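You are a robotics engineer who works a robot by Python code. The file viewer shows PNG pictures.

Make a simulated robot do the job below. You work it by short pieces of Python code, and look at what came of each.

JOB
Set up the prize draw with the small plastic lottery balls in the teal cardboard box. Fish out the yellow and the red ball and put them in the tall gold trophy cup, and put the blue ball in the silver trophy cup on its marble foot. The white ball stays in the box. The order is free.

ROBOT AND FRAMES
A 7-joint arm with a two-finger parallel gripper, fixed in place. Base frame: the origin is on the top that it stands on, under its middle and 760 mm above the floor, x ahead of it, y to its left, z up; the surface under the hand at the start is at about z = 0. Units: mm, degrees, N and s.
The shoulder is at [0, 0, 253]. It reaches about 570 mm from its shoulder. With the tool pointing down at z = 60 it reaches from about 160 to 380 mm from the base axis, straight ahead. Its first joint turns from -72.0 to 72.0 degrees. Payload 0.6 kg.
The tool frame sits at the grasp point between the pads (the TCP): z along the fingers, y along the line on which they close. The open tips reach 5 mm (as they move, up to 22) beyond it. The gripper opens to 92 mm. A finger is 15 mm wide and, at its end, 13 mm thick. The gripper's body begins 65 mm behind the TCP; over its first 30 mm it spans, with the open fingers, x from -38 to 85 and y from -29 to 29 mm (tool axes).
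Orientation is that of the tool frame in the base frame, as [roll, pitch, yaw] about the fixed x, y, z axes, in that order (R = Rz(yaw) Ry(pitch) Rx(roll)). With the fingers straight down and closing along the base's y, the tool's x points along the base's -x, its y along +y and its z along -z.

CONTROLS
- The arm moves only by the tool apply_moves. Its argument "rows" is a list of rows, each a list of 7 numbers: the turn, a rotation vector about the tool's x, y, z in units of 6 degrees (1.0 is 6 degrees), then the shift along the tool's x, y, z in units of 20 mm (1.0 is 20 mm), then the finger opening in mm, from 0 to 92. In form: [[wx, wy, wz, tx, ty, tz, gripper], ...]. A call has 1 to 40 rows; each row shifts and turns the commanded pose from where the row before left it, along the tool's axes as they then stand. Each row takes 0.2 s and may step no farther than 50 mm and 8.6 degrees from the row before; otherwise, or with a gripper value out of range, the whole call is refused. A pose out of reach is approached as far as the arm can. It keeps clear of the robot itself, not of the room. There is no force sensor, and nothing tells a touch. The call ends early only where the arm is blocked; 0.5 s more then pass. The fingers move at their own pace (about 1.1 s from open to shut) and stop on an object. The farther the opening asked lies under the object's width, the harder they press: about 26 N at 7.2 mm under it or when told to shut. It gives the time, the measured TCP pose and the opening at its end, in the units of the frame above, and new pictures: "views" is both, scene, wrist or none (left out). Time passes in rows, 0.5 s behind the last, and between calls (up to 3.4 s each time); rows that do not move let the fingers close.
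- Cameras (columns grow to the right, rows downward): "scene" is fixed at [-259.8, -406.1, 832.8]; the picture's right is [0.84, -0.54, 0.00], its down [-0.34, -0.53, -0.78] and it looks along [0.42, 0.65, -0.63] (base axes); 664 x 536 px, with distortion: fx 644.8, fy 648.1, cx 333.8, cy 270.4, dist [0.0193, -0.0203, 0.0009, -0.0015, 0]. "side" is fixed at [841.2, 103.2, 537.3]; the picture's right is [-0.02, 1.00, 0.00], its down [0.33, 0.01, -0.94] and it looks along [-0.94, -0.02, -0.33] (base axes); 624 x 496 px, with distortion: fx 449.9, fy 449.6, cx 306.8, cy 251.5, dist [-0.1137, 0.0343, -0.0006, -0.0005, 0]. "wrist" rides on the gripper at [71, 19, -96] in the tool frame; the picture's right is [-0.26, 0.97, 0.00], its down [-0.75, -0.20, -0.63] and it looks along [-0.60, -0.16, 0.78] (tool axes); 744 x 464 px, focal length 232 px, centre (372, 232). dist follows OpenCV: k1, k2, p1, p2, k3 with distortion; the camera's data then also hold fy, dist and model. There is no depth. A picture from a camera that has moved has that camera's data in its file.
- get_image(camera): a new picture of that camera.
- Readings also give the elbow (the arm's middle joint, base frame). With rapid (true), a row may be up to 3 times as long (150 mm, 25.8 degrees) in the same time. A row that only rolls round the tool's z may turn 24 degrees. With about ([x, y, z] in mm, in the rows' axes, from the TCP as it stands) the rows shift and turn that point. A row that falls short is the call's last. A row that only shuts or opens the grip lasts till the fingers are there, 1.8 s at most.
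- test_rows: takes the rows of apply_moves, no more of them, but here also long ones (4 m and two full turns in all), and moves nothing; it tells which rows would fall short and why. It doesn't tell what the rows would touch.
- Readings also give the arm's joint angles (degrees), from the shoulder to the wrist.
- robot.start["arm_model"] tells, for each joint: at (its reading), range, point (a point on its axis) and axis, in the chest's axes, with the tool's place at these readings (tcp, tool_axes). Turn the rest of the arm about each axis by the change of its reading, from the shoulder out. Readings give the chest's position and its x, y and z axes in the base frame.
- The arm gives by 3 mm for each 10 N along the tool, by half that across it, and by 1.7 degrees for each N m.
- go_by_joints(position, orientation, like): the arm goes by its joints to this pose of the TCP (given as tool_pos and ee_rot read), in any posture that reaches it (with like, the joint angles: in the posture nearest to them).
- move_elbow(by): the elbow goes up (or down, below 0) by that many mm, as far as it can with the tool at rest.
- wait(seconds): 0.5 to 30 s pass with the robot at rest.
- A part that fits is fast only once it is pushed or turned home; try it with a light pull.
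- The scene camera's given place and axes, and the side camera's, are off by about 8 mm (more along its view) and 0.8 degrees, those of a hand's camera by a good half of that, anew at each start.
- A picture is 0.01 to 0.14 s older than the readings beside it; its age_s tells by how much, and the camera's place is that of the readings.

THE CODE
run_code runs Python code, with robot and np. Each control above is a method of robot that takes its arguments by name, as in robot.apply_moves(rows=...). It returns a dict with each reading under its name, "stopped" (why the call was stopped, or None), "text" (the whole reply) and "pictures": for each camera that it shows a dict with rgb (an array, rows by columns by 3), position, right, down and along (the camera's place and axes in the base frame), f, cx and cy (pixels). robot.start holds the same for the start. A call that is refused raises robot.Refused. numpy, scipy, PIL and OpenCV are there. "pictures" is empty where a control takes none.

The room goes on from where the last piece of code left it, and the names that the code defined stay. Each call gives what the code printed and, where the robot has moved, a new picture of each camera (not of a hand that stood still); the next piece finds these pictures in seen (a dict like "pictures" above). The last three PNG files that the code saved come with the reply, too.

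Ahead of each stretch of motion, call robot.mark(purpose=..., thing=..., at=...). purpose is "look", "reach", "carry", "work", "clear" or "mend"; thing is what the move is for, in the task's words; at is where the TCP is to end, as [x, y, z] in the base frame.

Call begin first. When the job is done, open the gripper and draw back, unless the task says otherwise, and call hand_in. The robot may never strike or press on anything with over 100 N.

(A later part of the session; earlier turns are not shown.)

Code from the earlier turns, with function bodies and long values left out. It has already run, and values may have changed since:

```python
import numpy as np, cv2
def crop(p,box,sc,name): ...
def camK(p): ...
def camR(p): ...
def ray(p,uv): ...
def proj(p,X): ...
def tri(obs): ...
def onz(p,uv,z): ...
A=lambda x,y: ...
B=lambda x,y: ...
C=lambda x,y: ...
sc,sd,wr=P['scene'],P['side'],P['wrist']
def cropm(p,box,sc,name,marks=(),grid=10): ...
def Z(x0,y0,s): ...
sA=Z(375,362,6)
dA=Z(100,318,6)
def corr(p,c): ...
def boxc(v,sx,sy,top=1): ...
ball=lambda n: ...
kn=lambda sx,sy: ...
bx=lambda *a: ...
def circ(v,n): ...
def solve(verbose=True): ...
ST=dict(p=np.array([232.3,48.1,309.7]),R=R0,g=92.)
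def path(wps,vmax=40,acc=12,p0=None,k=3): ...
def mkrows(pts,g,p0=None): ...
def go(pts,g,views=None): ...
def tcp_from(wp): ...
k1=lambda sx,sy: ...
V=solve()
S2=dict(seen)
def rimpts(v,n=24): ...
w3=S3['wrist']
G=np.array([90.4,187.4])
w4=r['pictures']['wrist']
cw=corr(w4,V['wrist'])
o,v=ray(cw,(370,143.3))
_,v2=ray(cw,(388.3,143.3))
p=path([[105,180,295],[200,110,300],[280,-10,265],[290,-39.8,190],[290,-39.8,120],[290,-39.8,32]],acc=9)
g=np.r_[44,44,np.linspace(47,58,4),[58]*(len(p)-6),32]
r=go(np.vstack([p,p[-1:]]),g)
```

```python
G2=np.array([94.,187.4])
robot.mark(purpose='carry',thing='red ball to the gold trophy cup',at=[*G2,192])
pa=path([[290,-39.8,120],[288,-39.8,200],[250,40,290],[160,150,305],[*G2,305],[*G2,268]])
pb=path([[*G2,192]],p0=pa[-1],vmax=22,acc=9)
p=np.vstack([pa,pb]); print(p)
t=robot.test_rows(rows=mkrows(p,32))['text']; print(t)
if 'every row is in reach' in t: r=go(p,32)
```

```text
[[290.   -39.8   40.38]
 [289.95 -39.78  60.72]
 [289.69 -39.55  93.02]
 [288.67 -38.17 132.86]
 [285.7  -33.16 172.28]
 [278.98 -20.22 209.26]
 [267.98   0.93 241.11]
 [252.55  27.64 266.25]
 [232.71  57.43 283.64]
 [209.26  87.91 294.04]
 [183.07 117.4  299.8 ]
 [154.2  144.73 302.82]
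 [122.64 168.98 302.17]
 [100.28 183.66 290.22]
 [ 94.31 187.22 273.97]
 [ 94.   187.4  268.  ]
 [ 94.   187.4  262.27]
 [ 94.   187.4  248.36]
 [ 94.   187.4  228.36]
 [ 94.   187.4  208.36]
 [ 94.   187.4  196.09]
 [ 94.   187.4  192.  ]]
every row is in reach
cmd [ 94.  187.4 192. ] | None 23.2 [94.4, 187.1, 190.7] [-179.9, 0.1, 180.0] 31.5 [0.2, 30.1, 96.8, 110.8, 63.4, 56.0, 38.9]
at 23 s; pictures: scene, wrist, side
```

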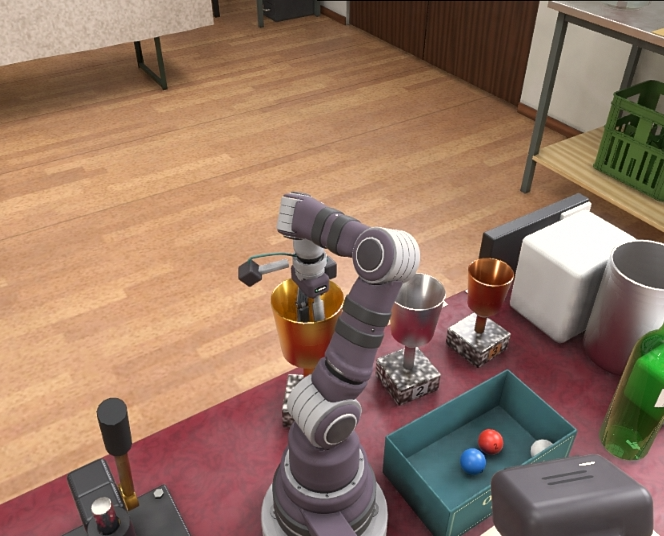

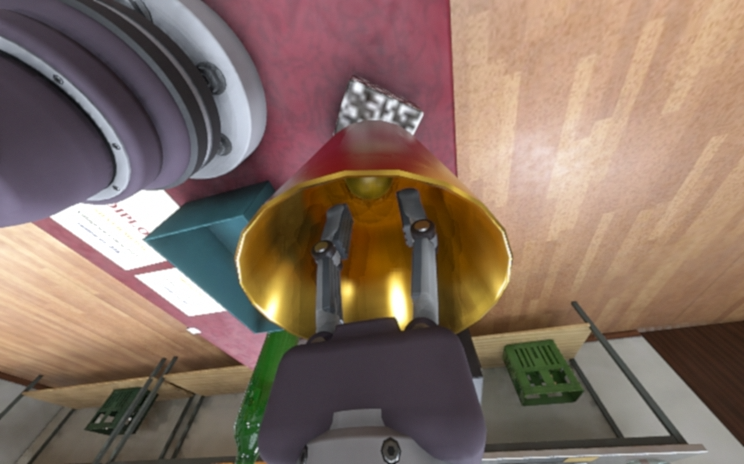

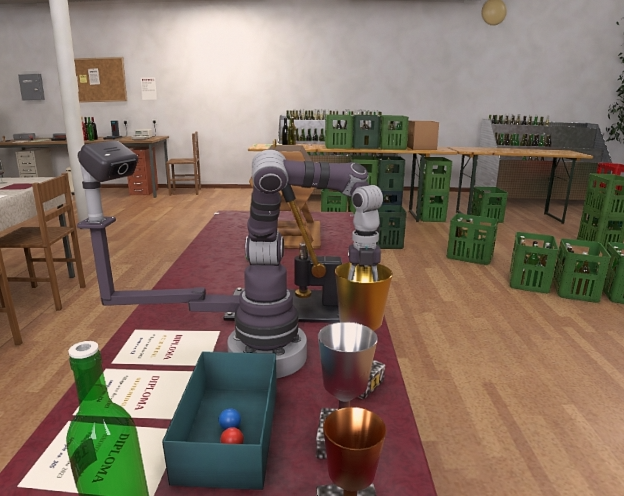

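```python
S5=dict(seen)
a=robot.get_image(camera='scene'); b=robot.get_image(camera='side')
print(a.keys())
s5=a['pictures']['scene']; d5=b['pictures']['side']
cs_=corr(s5,V['scene']); cd_=corr(d5,V['side'])
mk=[ball(n)(V) for n in('blue','red','white')]
cropm(s5,(440,405,570,490),8,'a.png',proj(cs_,mk)-.5)
cropm(d5,(195,395,275,460),12,'b.png',proj(cd_,mk)-.5)
def blob(p,name,box=None):
    im=p['rgb'].astype(float); R_,G_,B_=im[...,0],im[...,1],im[...,2]
    m={'red':(R_>90)&(R_>1.0*(G_+B_)*0.85)&(R_-G_>50),'blue':(B_>70)&(B_>1.35*G_)&(B_>1.8*R_)}[name].astype(np.uint8)
    if box: 
        mm=np.zeros_like(m); mm[box[1]:box[3],box[0]:box[2]]=1; m*=mm
    cn=max(cv2.findContours(m,cv2.RETR_EXTERNAL,cv2.CHAIN_APPROX_NONE)[0],key=cv2.contourArea)
    (x,y),rr=cv2.minEnclosingCircle(cv2.convexHull(cn)); return (x+.5,y+.5),rr
for pp in (S5['scene'],s5,sc): print(blob(pp,'red',(440,410,540,480)),blob(pp,'blue',(440,410,540,480)))
```

```text
dict_keys(['stopped', 'text', 'taken', 'pictures'])
((491.13897705078125, 441.25762939453125), 12.641406059265137) ((473.26470947265625, 461.1176452636719), 13.443721771240234)
((491.1230163574219, 441.27130126953125), 12.646673202514648) ((473.26470947265625, 461.1176452636719), 13.443721771240234)
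((500.3859558105469, 444.1929931640625), 12.778996467590332) ((474.26458740234375, 460.33184814453125), 13.327430725097656)
at 23 s; pictures: a.png, b.png
```

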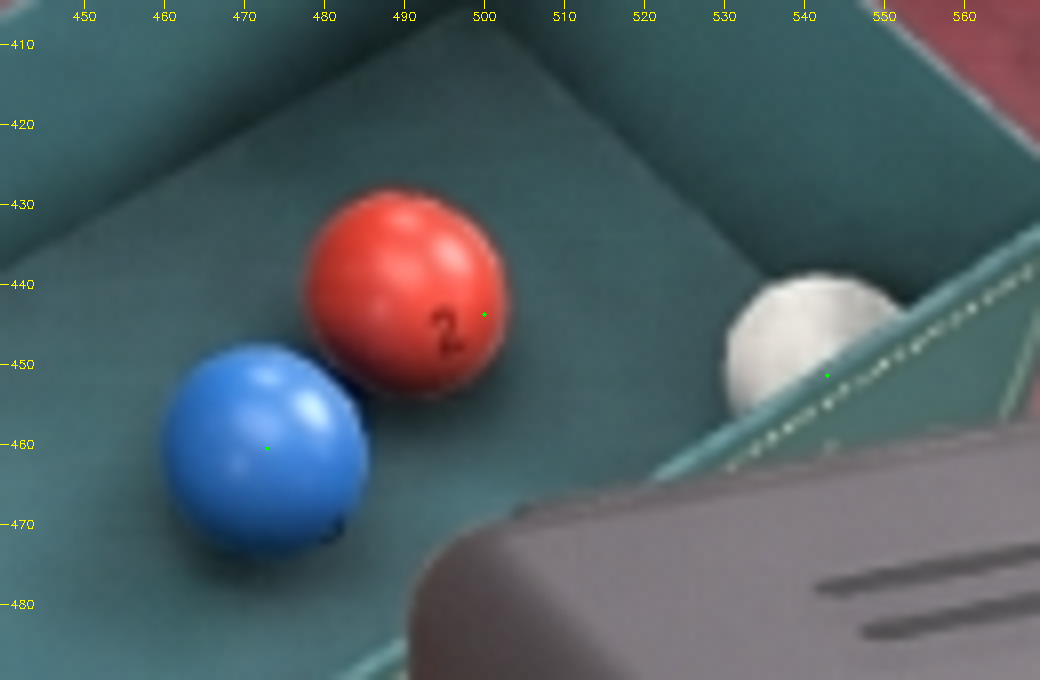

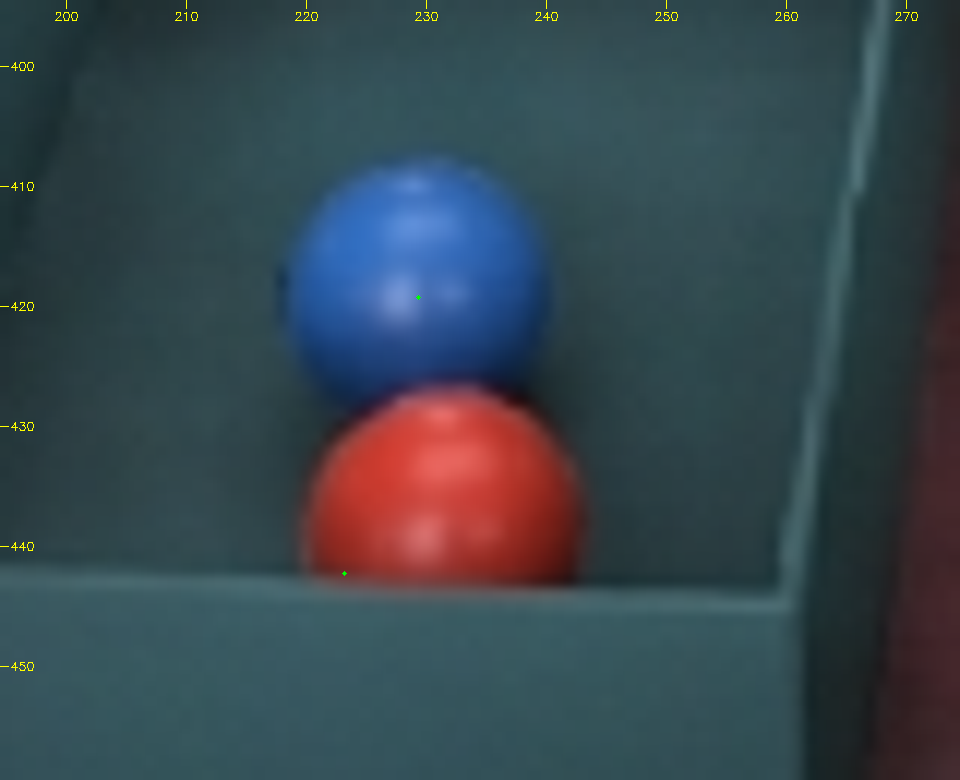

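```python
e=Z(440,405,8); f=Z(195,395,12)
for n,us,ud in[('red',e(406,294),f(444,522)),('blue',e(265,451),f(415,293))]:
    print(n,tri([(cs_,us),(cd_,ud)]),onz(cs_,us,V['bz'][0]),onz(cd_,ud,V['bz'][0]))
for n,us,ud in[('red0',sA(752,494),dA(743,743)),('blue0',sA(590,596),dA(778,611))]:
    print(n,tri([(cs_,us),(cd_,ud)]),onz(cs_,us,V['bz'][0]),onz(cd_,ud,V['bz'][0]))
# where the yellow ball sat in the fingers (tool frame), from its size and place in the hand camera
for nm,wp,uv in[('yellow grasp',S2['wrist'],(374.3,218.2)),('yellow over cup',w3,(374.2,218.3)),('red grasp (read off)',S2['wrist'],(373.8,216.5))]:
    cw=corr(wp,V['wrist']); o,v=ray(cw,uv); _,v2=ray(cw,(uv[0]+31,uv[1]))
    print(nm,o+v*18.9/np.sin(np.arccos(v@v2))-tcp_from(wp))
```

```text
red (array([280.43, -28.37,  22.49]), [0.3, 0.3]) [280.78 -28.47  22.06] [279.79 -28.22  22.06]
blue (array([234.29, -40.21,  22.13]), [0.1, 0.1]) [234.3  -40.03  22.06] [234.29 -40.36  22.06]
red0 (array([289.12, -39.83,  22.85]), [0.3, 0.3]) [289.74 -39.78  22.06] [288.1  -39.77  22.06]
blue0 (array([234.89, -40.03,  21.61]), [0.0, 0.0]) [234.61 -40.19  22.06] [235.44 -39.94  22.06]
yellow grasp [  2.47  -0.29 -12.37]
yellow over cup [  2.71  -0.45 -12.18]
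red grasp (read off) [  1.58  -0.37 -12.99]
at 23 s; pictures: none, as the robot has not moved
```

```python
RB=np.array([280.6,-28.7])
robot.mark(purpose='mend',thing='red ball, slipped back into the box',at=[*RB,28.5])
pa=path([[*G2,255],[*G2,285],[115,175,302],[200,110,302],[272,-3,265],[*RB,190],[*RB,120],[*RB,28.5]],vmax=36,acc=8)
print(pa)
up=np.argmax(pa[:,0]>125)
g=np.full(len(pa),55.); g[:up]=32; g[up:up+4]=np.linspace(38,55,4)
t=robot.test_rows(rows=mkrows(pa,g))['text']; print(t,g)
```

```text
[[ 94.   187.4  197.47]
 [ 94.   187.4  210.74]
 [ 94.06 187.36 231.82]
 [ 94.63 187.03 260.7 ]
 [105.4  180.42 291.93]
 [133.   160.81 300.11]
 [160.37 138.85 300.81]
 [185.9  114.87 298.21]
 [208.88  88.88 292.82]
 [229.38  61.57 284.62]
 [247.76  34.03 272.93]
 [263.5    7.96 255.61]
 [274.13 -12.07 229.11]
 [278.54 -22.59 196.02]
 [279.99 -26.86 161.2 ]
 [280.45 -28.24 126.09]
 [280.57 -28.62  90.96]
 [280.6  -28.69  63.63]
 [280.6  -28.7   44.12]
 [280.6  -28.7   32.4 ]
 [280.6  -28.7   28.5 ]]
every row is in reach [32.   32.   32.   32.   32.   38.   43.67 49.33 55.   55.   55.   55.
 55.   55.   55.   55.   55.   55.   55.   55.   55.  ]
at 23 s; pictures: scene, wrist, side
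```

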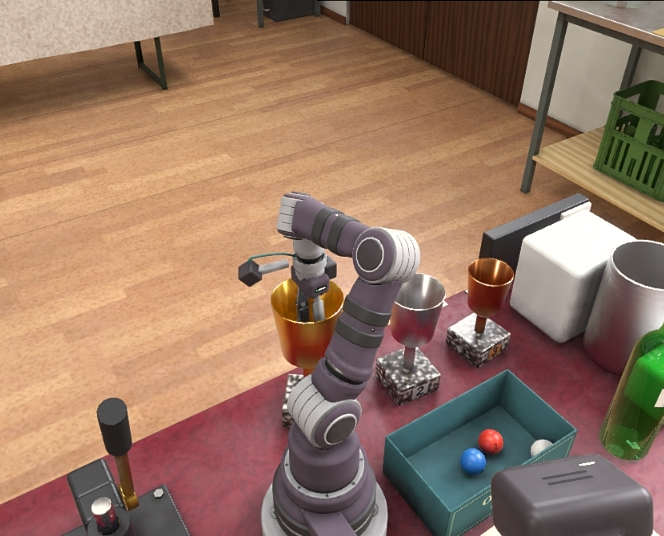

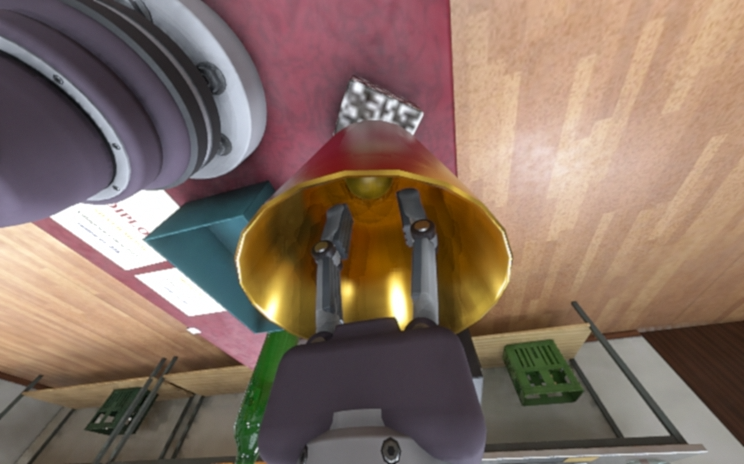

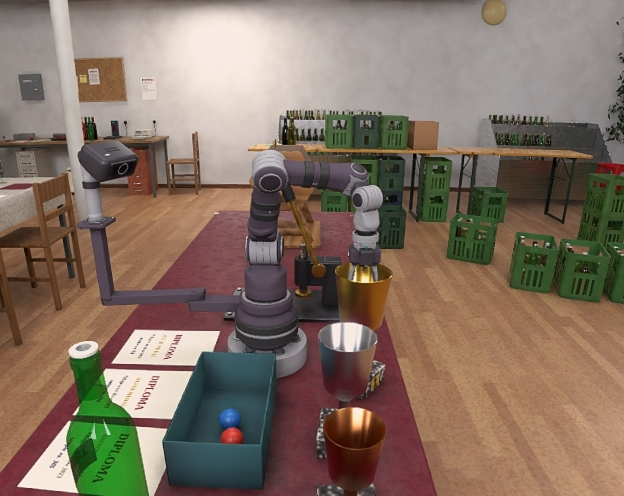

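```python
r=go(np.vstack([pa,pa[-1:],pa[-1:]]),np.r_[g,55,30],views='wrist')
w6=r['pictures']['wrist']; print(tcp_from(w6))
cropm(w6,(290,160,460,330),6,'a.png')
```

```text
cmd [280.6 -28.7  28.5] | None 29.3 [280.0, -29.0, 28.4] [-180.0, 0.0, 180.0] 36.9 [-14.5, 55.8, -35.7, 95.3, -33.8, 29.8, 11.0]
[280.6 -28.5  29.1]
at 29 s; pictures: scene, wrist, side, a.png
```

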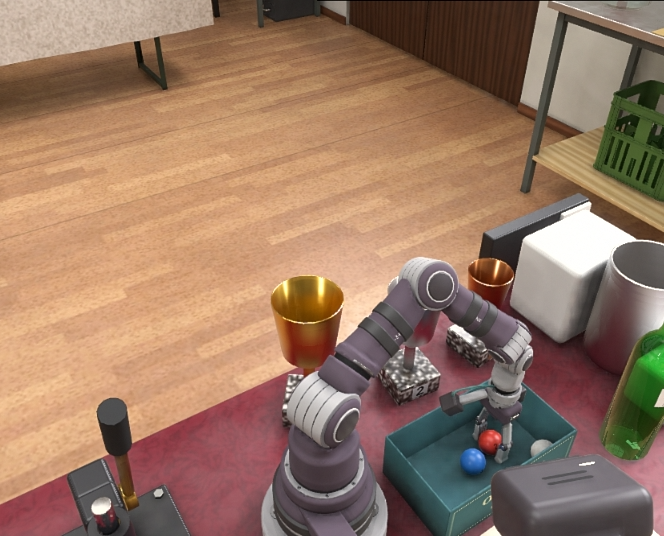

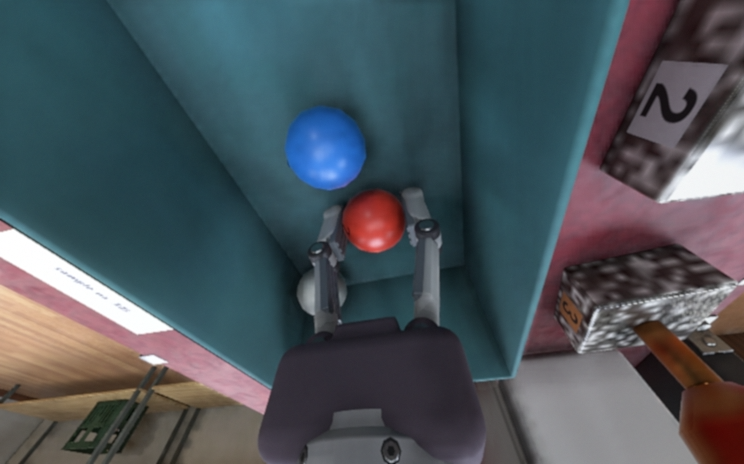

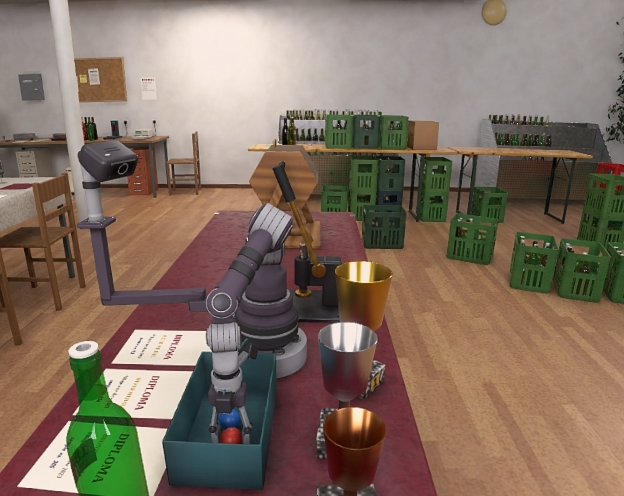

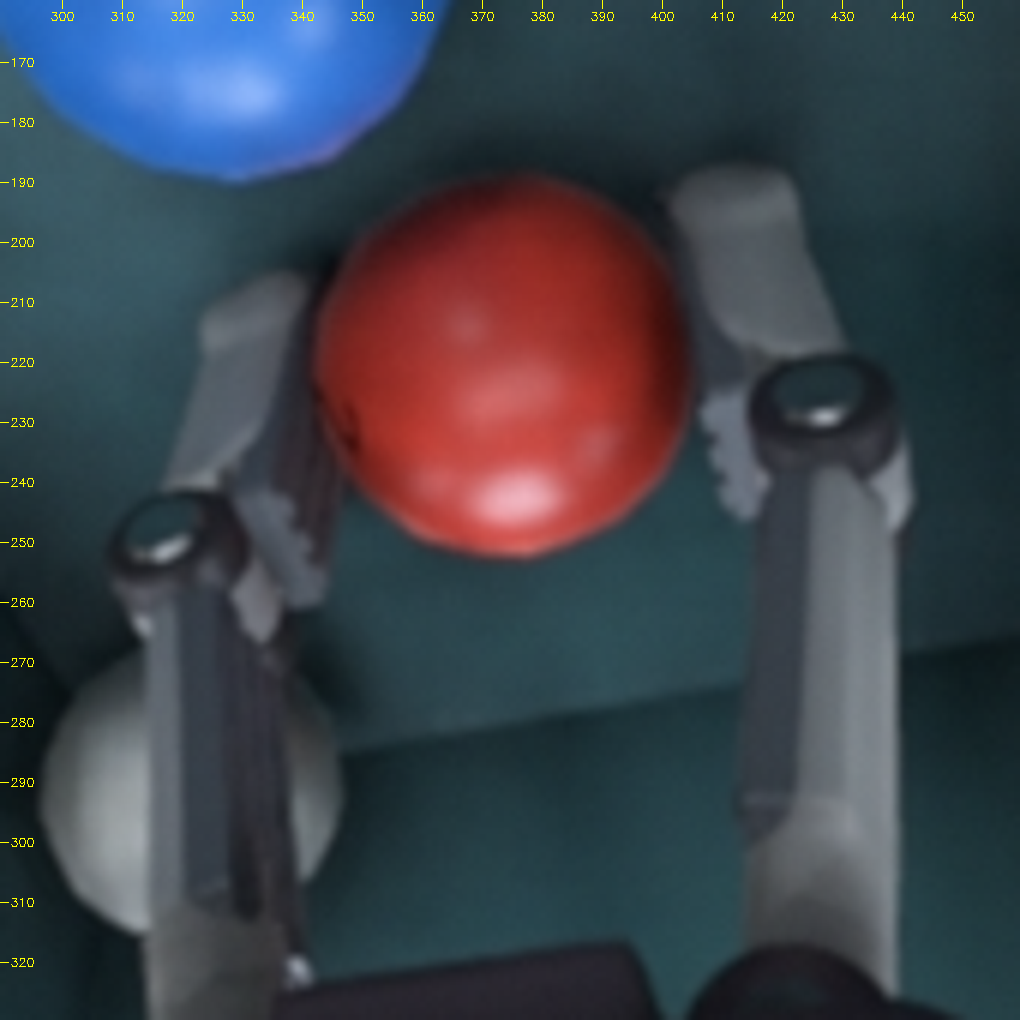

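```python
robot.mark(purpose='carry',thing='red ball to the gold trophy cup',at=[*G2,190])
p=path([[*RB,150]],vmax=30,acc=8)
r=go(p,30,views='wrist'); w7=r['pictures']['wrist']
b0=blob(w6,'red',(335,180,412,262)); b1=blob(w7,'red',(335,180,412,262)); print(b0,b1)
ok=r['finger_gap']>35.5 and np.hypot(*(np.array(b0[0])-b1[0]))<1.5
if ok:
    pa=path([[279,-28.7,215],[245,45,290],[160,150,305],[*G2,305],[*G2,268]],vmax=34,acc=8)
    r=go(pa,30)
```

```text
cmd [280.6 -28.7 150. ] | None 31.3 [281.5, -28.5, 147.6] [-180.0, 0.0, 180.0] 36.9 [-15.7, 32.8, -38.4, 91.1, -37.4, 56.3, 14.6]
((373.79730224609375, 223.06756591796875), 30.50672149658203) ((373.44769287109375, 221.41917419433594), 32.107059478759766)
at 31 s; pictures: scene, wrist, side
```

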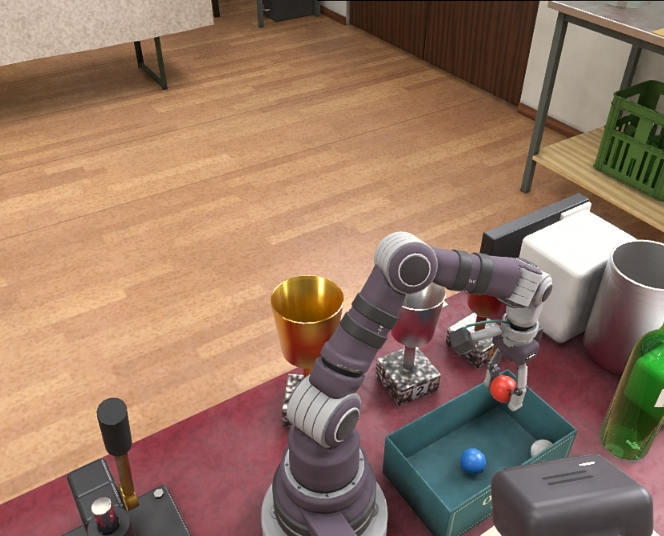

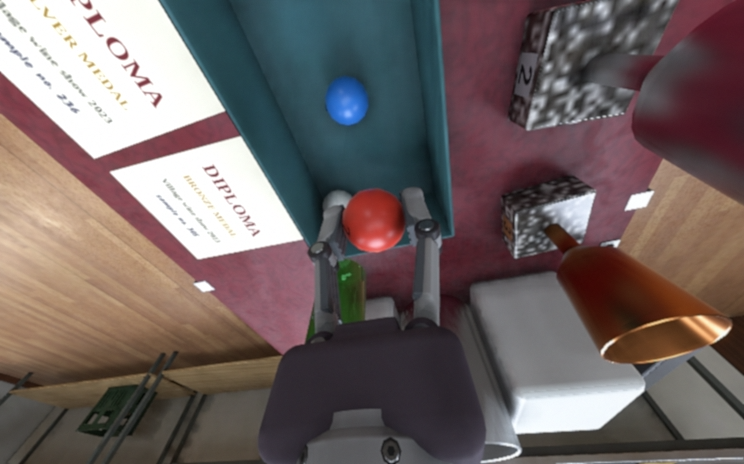

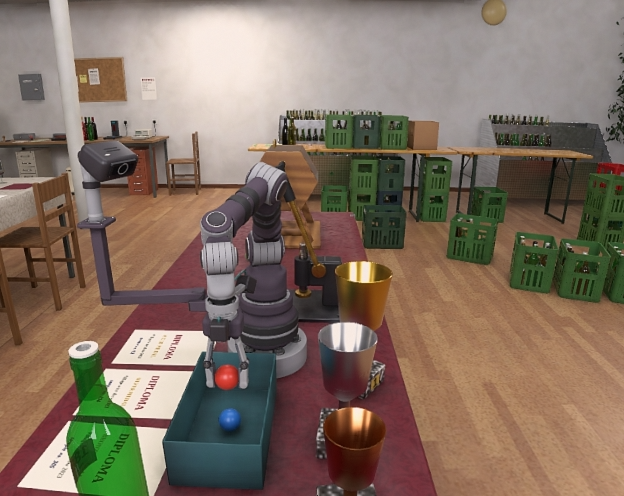

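```python
cropm(w7,(290,160,460,330),6,'a.png')
```

```text
at 31 s; pictures: a.png
```

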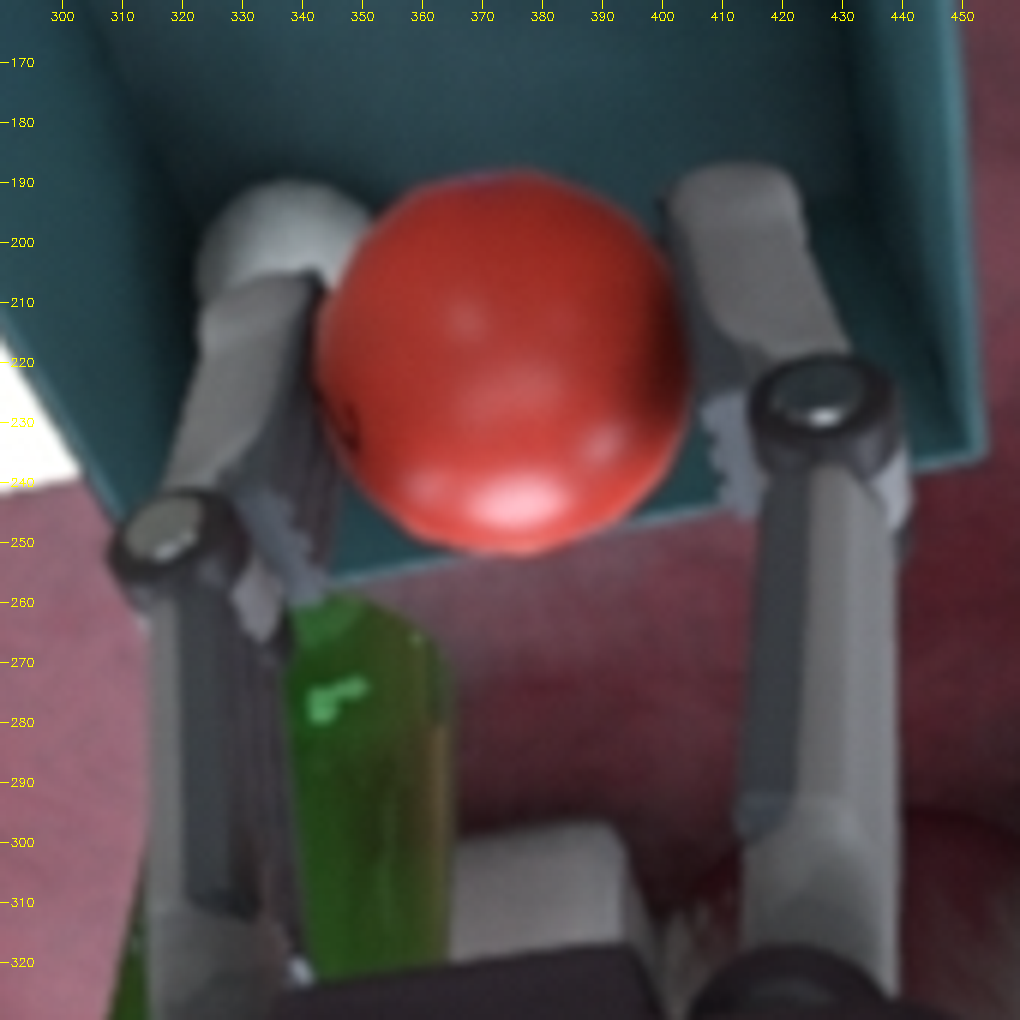

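```python
pa=path([[279,-28.7,215],[245,45,290],[160,150,305],[*G2,305],[*G2,268]],vmax=34,acc=8); print(pa)
r=go(pa,30)
if r['finger_gap']>35.5 and not r['stopped']:
    p=path([[*G2,190]],vmax=22,acc=9); r=go(p,30)
```

```text
[[280.43 -28.62 155.35]
 [279.7  -27.68 168.28]
 [277.5  -23.91 188.42]
 [272.24 -14.05 214.32]
 [263.02   3.26 240.11]
 [250.83  25.03 260.81]
 [236.07  49.18 276.66]
 [218.84  74.14 288.18]
 [199.34  98.95 295.8 ]
 [177.77 122.78 300.31]
 [154.14 144.9  302.77]
 [128.56 164.86 302.99]
 [107.22 179.33 296.62]
 [ 96.34 186.03 282.94]
 [ 94.12 187.33 271.82]
 [ 94.   187.4  268.  ]]
cmd [ 94.  187.4 268. ] | None 35.3 [95.2, 187.9, 266.9] [-179.9, 0.0, 180.0] 36.4 [-8.7, 3.4, 65.9, 92.3, 41.2, 85.2, 33.5]
cmd [ 94.  187.4 190. ] | None 37.0 [93.9, 187.0, 189.3] [179.9, 0.0, -179.9] 36.4 [0.8, 30.0, 96.8, 111.9, 61.6, 55.5, 40.3]
at 37 s; pictures: scene, wrist, side
```

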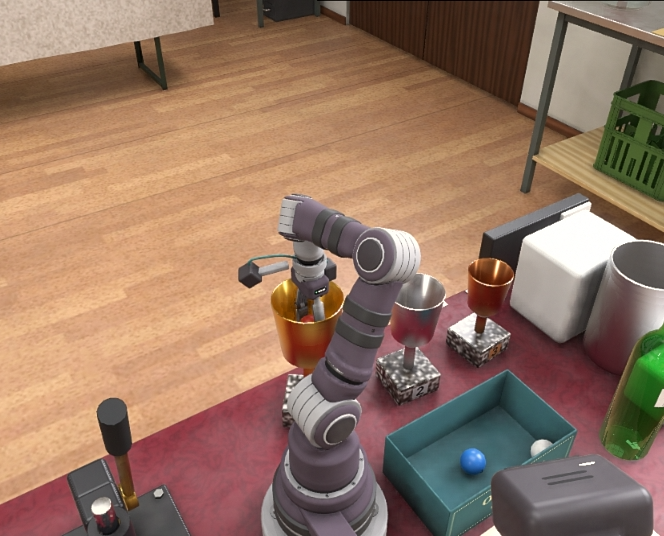

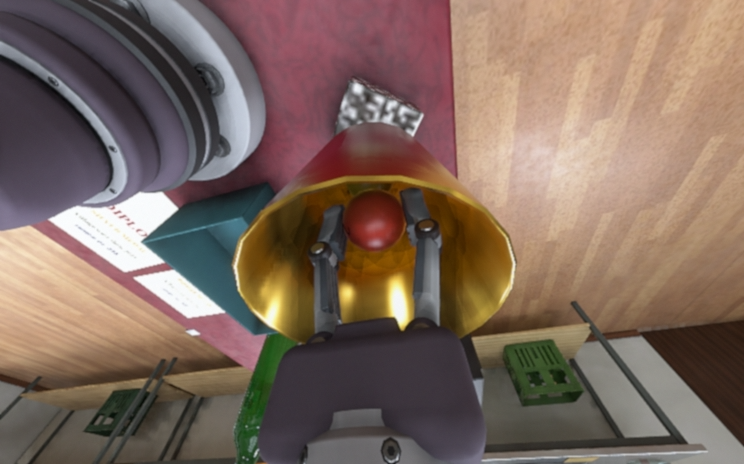

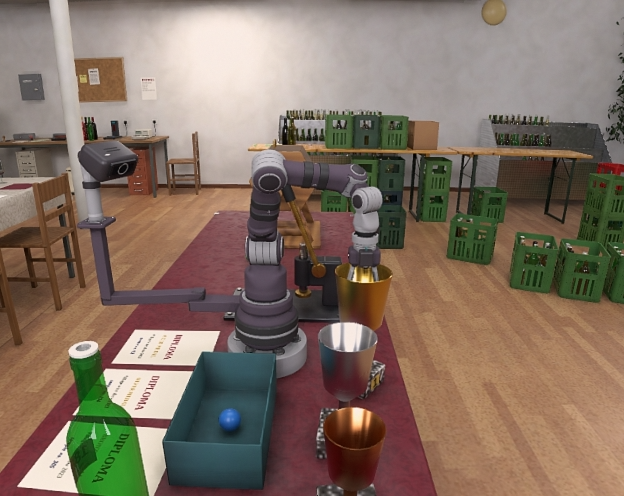

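```python
robot.mark(purpose='clear',thing='red ball',at=[*G2,275])
p=path([[*G2,275]],vmax=28,acc=10)
r=go(np.vstack([ST['p'],ST['p'],p]),44,views='wrist'); w8=r['pictures']['wrist']
cropm(w8,(280,60,470,270),5,'a.png')
```

```text
cmd [ 94.  187.4 275. ] | None 39.7 [94.6, 185.8, 273.7] [179.9, 0.0, -179.9] 43.8 [-14.1, 1.9, 58.9, 90.9, 38.7, 87.4, 34.3]
at 40 s; pictures: scene, wrist, side, a.png
```

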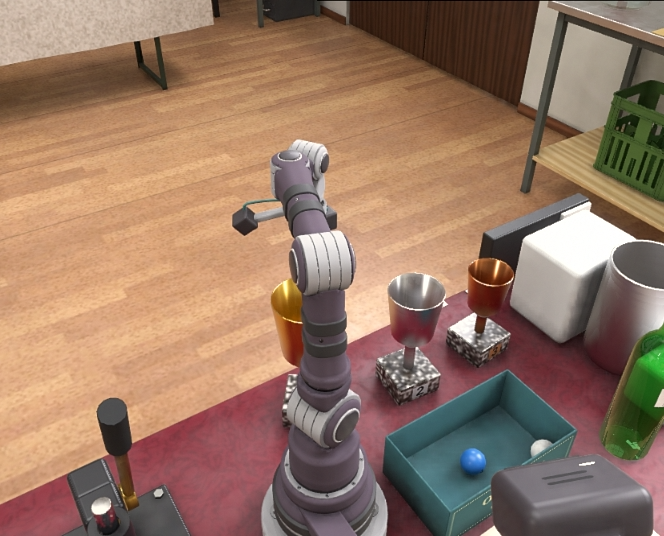

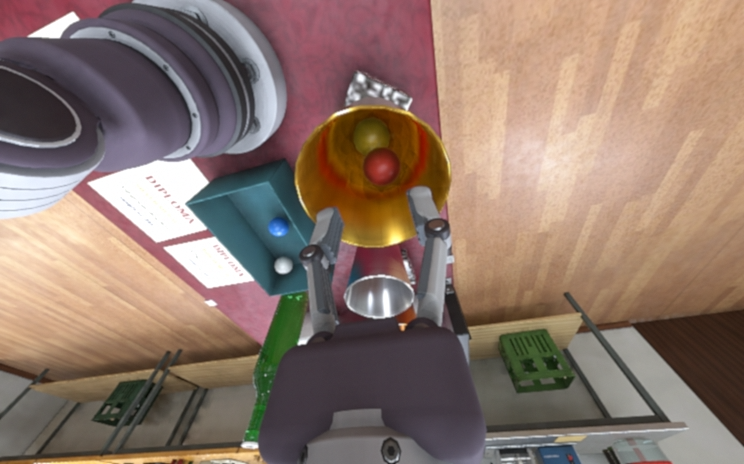

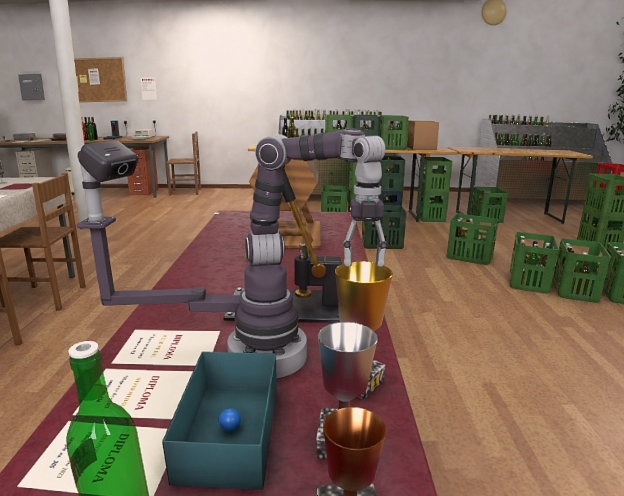

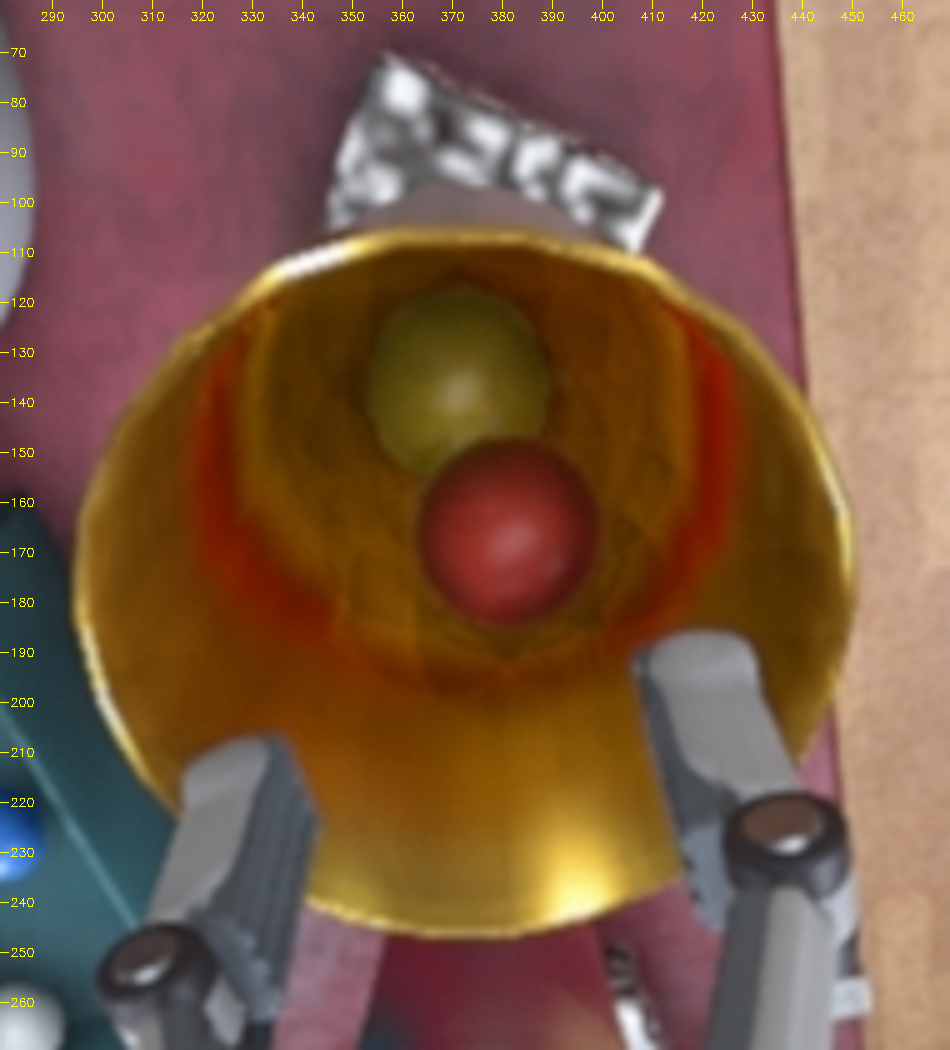

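```python
bb=blob(seen['scene'],'blue',(440,410,540,480)); print(bb,onz(cs_,bb[0],22.06))
assert np.hypot(bb[0][0]-473.26,bb[0][1]-461.1)<1
BB=np.array([234.5,-40.1])
robot.mark(purpose='reach',thing='blue ball',at=[*BB,28.5])
pa=path([[106,179,295],[185,110,298],[232,-10,260],[*BB,185],[*BB,120],[*BB,28.5]],vmax=38,acc=8)
g=np.r_[44,44,44,np.linspace(47,56,4),[56]*(len(pa)-7)]
t=robot.test_rows(rows=mkrows(pa,g))['text']; print(t)
assert 'every row is in reach' in t
r=go(np.vstack([pa,pa[-1:],pa[-1:]]),np.r_[g,56,30],views='wrist')
w9=r['pictures']['wrist']; print(tcp_from(w9))
cropm(w9,(290,160,460,330),6,'a.png')
```

```text
((473.2911376953125, 461.3038024902344), 13.320159912109375) [234.59 -39.94  22.06]
every row is in reach
cmd [234.5 -40.1  28.5] | None 45.0 [234.9, -40.0, 28.9] [-179.7, 0.0, -179.9] 37.1 [41.1, 53.3, 47.9, 113.7, 39.3, 19.3, -22.8]
[235.3 -38.1  28.9]
at 45 s; pictures: scene, wrist, side, a.png
```

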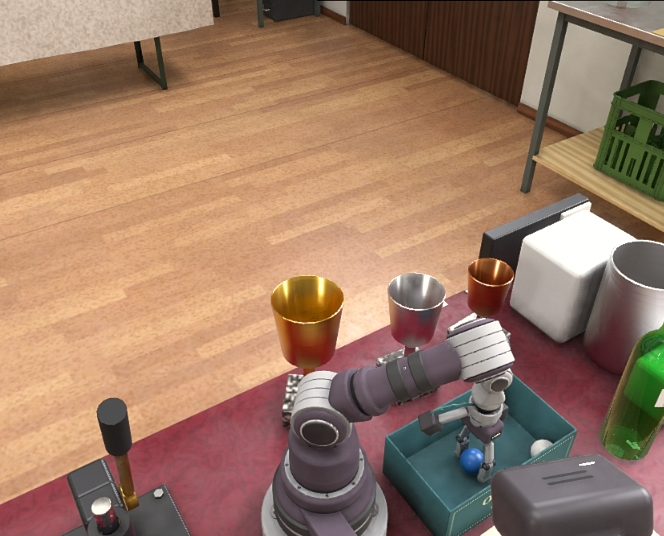

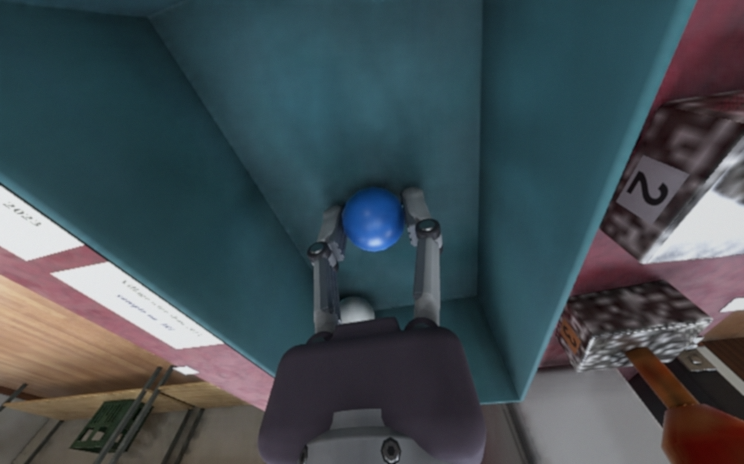

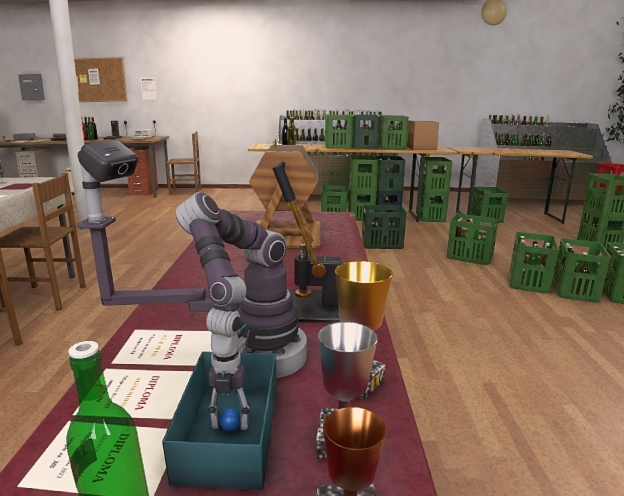

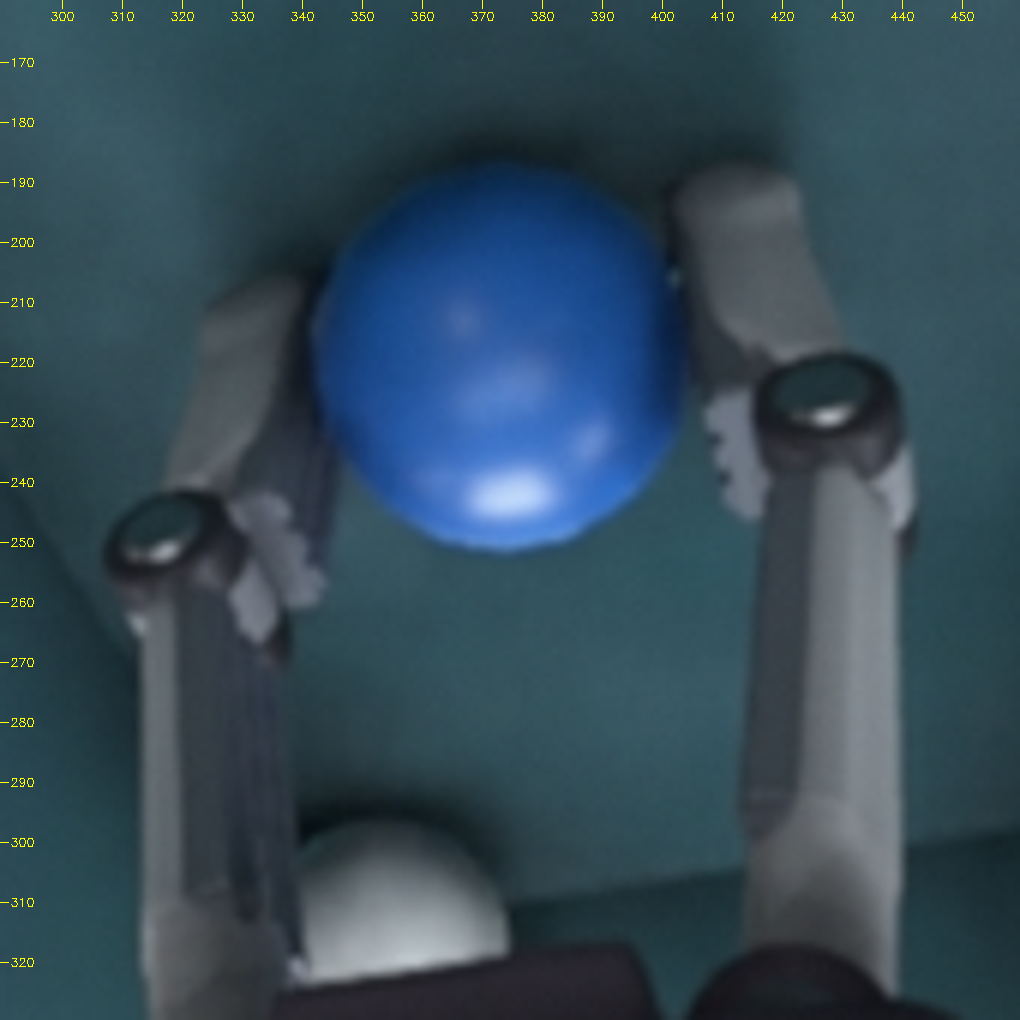

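```python
SV=np.array([260.,149.8])
robot.mark(purpose='carry',thing='blue ball to the silver trophy cup',at=[*SV,186])
pa=path([[*BB,115],[235,-40,195],[243,20,268],[258,135,275],[*SV,265],[*SV,234]],vmax=32,acc=8); print(pa)
t=robot.test_rows(rows=mkrows(np.vstack([pa,[*SV,210],[*SV,186]]),30))['text']; print(t)
assert 'every row is in reach' in t
r=go(pa,30)
```

```text
[[234.5  -40.1   33.86]
 [234.5  -40.1   46.87]
 [234.52 -40.05  67.54]
 [234.6  -39.8   95.87]
 [234.79 -38.91 126.48]
 [235.24 -36.38 156.98]
 [236.2  -30.11 186.9 ]
 [237.92 -17.8  214.81]
 [240.48   1.28 238.48]
 [243.79  26.3  255.64]
 [247.54  54.92 265.69]
 [251.46  84.87 270.58]
 [255.43 115.2  271.53]
 [258.8  140.82 266.01]
 [259.88 148.91 249.27]
 [259.99 149.76 237.83]
 [260.   149.8  234.  ]]
every row is in reach
cmd [260.  149.8 234. ] | None 48.9 [260.7, 150.7, 234.6] [-179.9, 0.1, 179.9] 37.1 [-36.7, 34.7, 0.4, 55.5, 51.5, 89.6, -14.5]
at 49 s; pictures: scene, wrist, side
```

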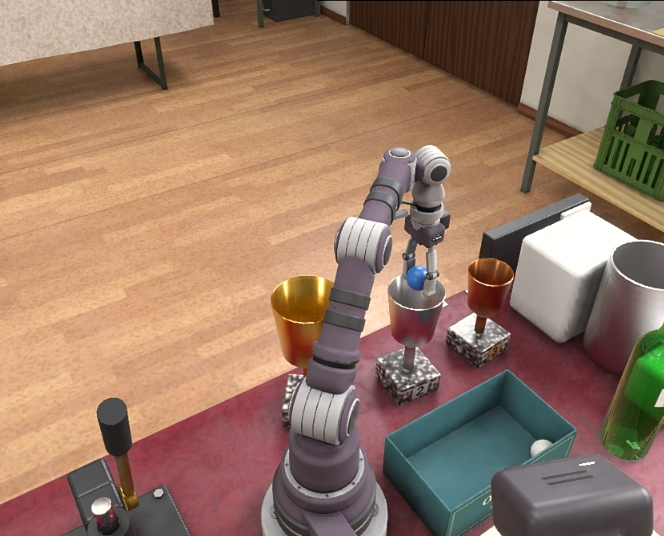

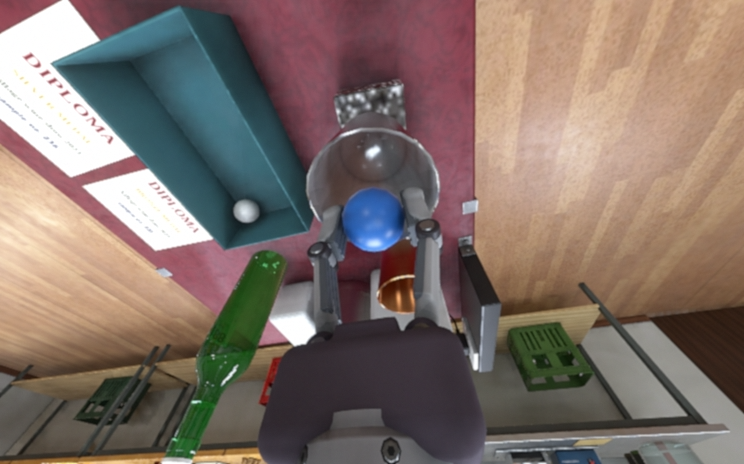

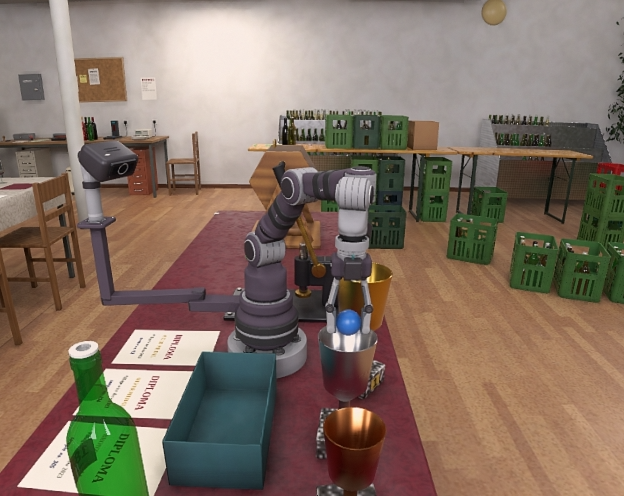

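```python
S10=dict(seen); w10=S10['wrist']; print(tcp_from(w10))
cropm(w10,(290,100,460,260),6,'a.png',proj(corr(w10,V['wrist']),rimpts(V['silver']))-.5)
Tn=np.array([260.3,150.2,234.2])
cropm(S10['side'],(305,270,395,370),10,'b.png',proj(cd_,[Tn+[0,0,-7],Tn+[7.5,31,-18],Tn+[7.5,-31,-18]]+rimpts(V['silver'],8))-.5)
```

```text
[261.9 150.7 234.3]
at 49 s; pictures: a.png, b.png
```

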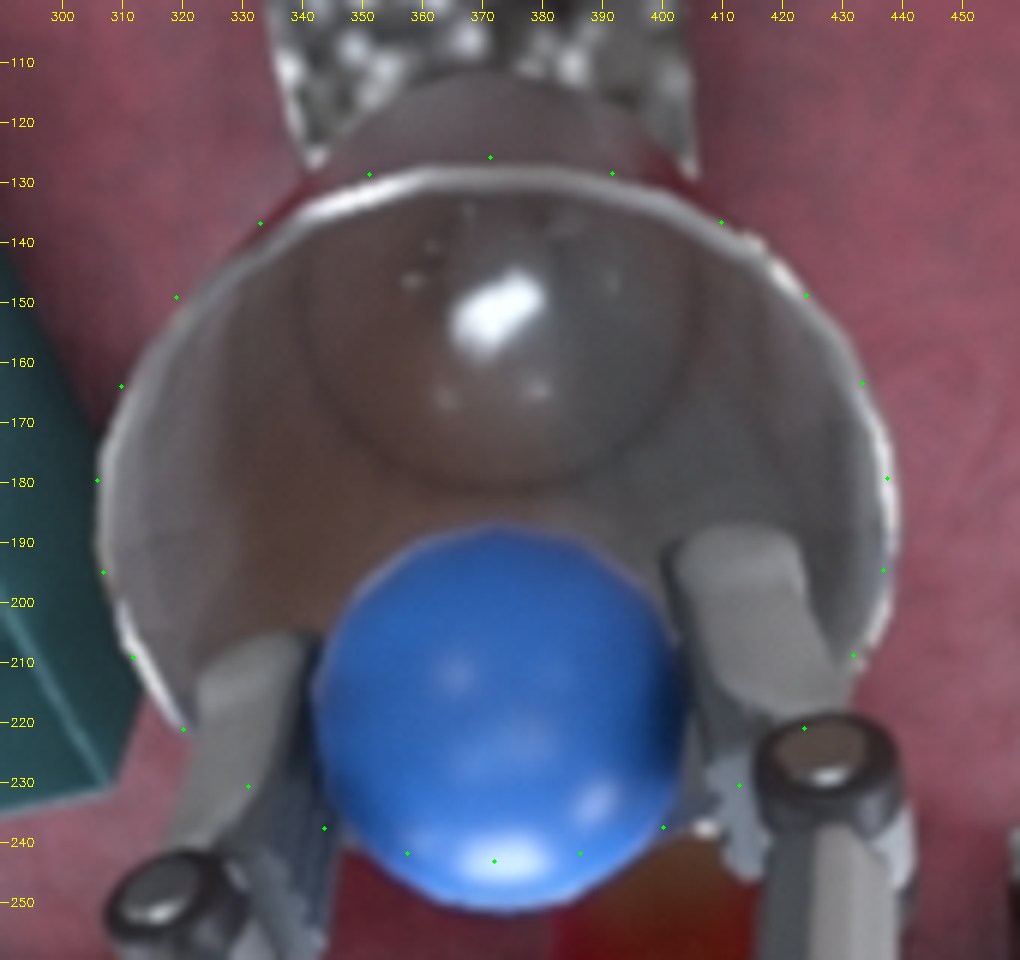

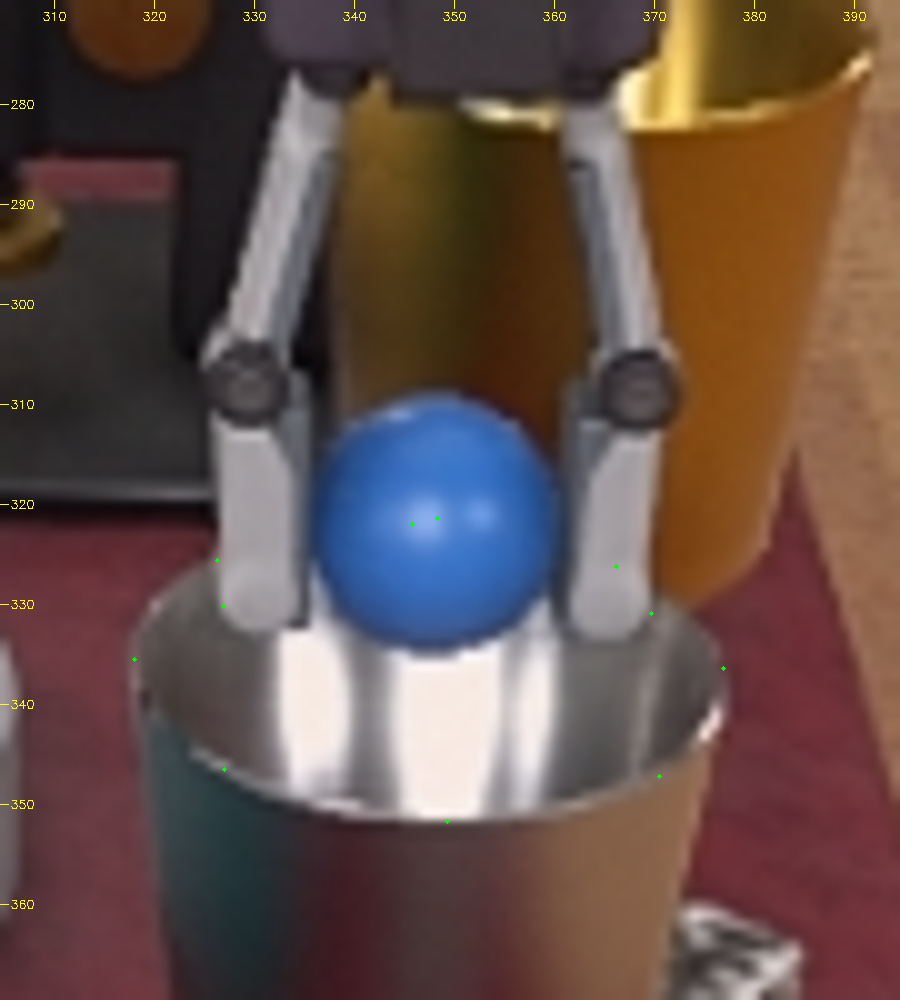

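```python
p=path([[*SV,186]],vmax=18,acc=7); r=go(p,30)
if not r['stopped'] and r['finger_gap']>35.5:
    robot.mark(purpose='clear',thing='blue ball',at=[*SV,305])
    r=go(p[-1:],42.5)
```

```text
cmd [260.  149.8 186. ] | None 50.6 [259.4, 148.6, 184.6] [-179.9, 0.0, 179.9] 37.1 [-18.3, 37.3, 33.9, 69.0, 61.5, 67.3, -13.1]
cmd [260.  149.8 186. ] | None 51.6 [259.4, 149.0, 184.8] [-180.0, 0.1, -180.0] 42.8 [-18.5, 37.3, 33.8, 68.8, 61.5, 67.4, -13.1]
at 52 s; pictures: scene, wrist, side
```

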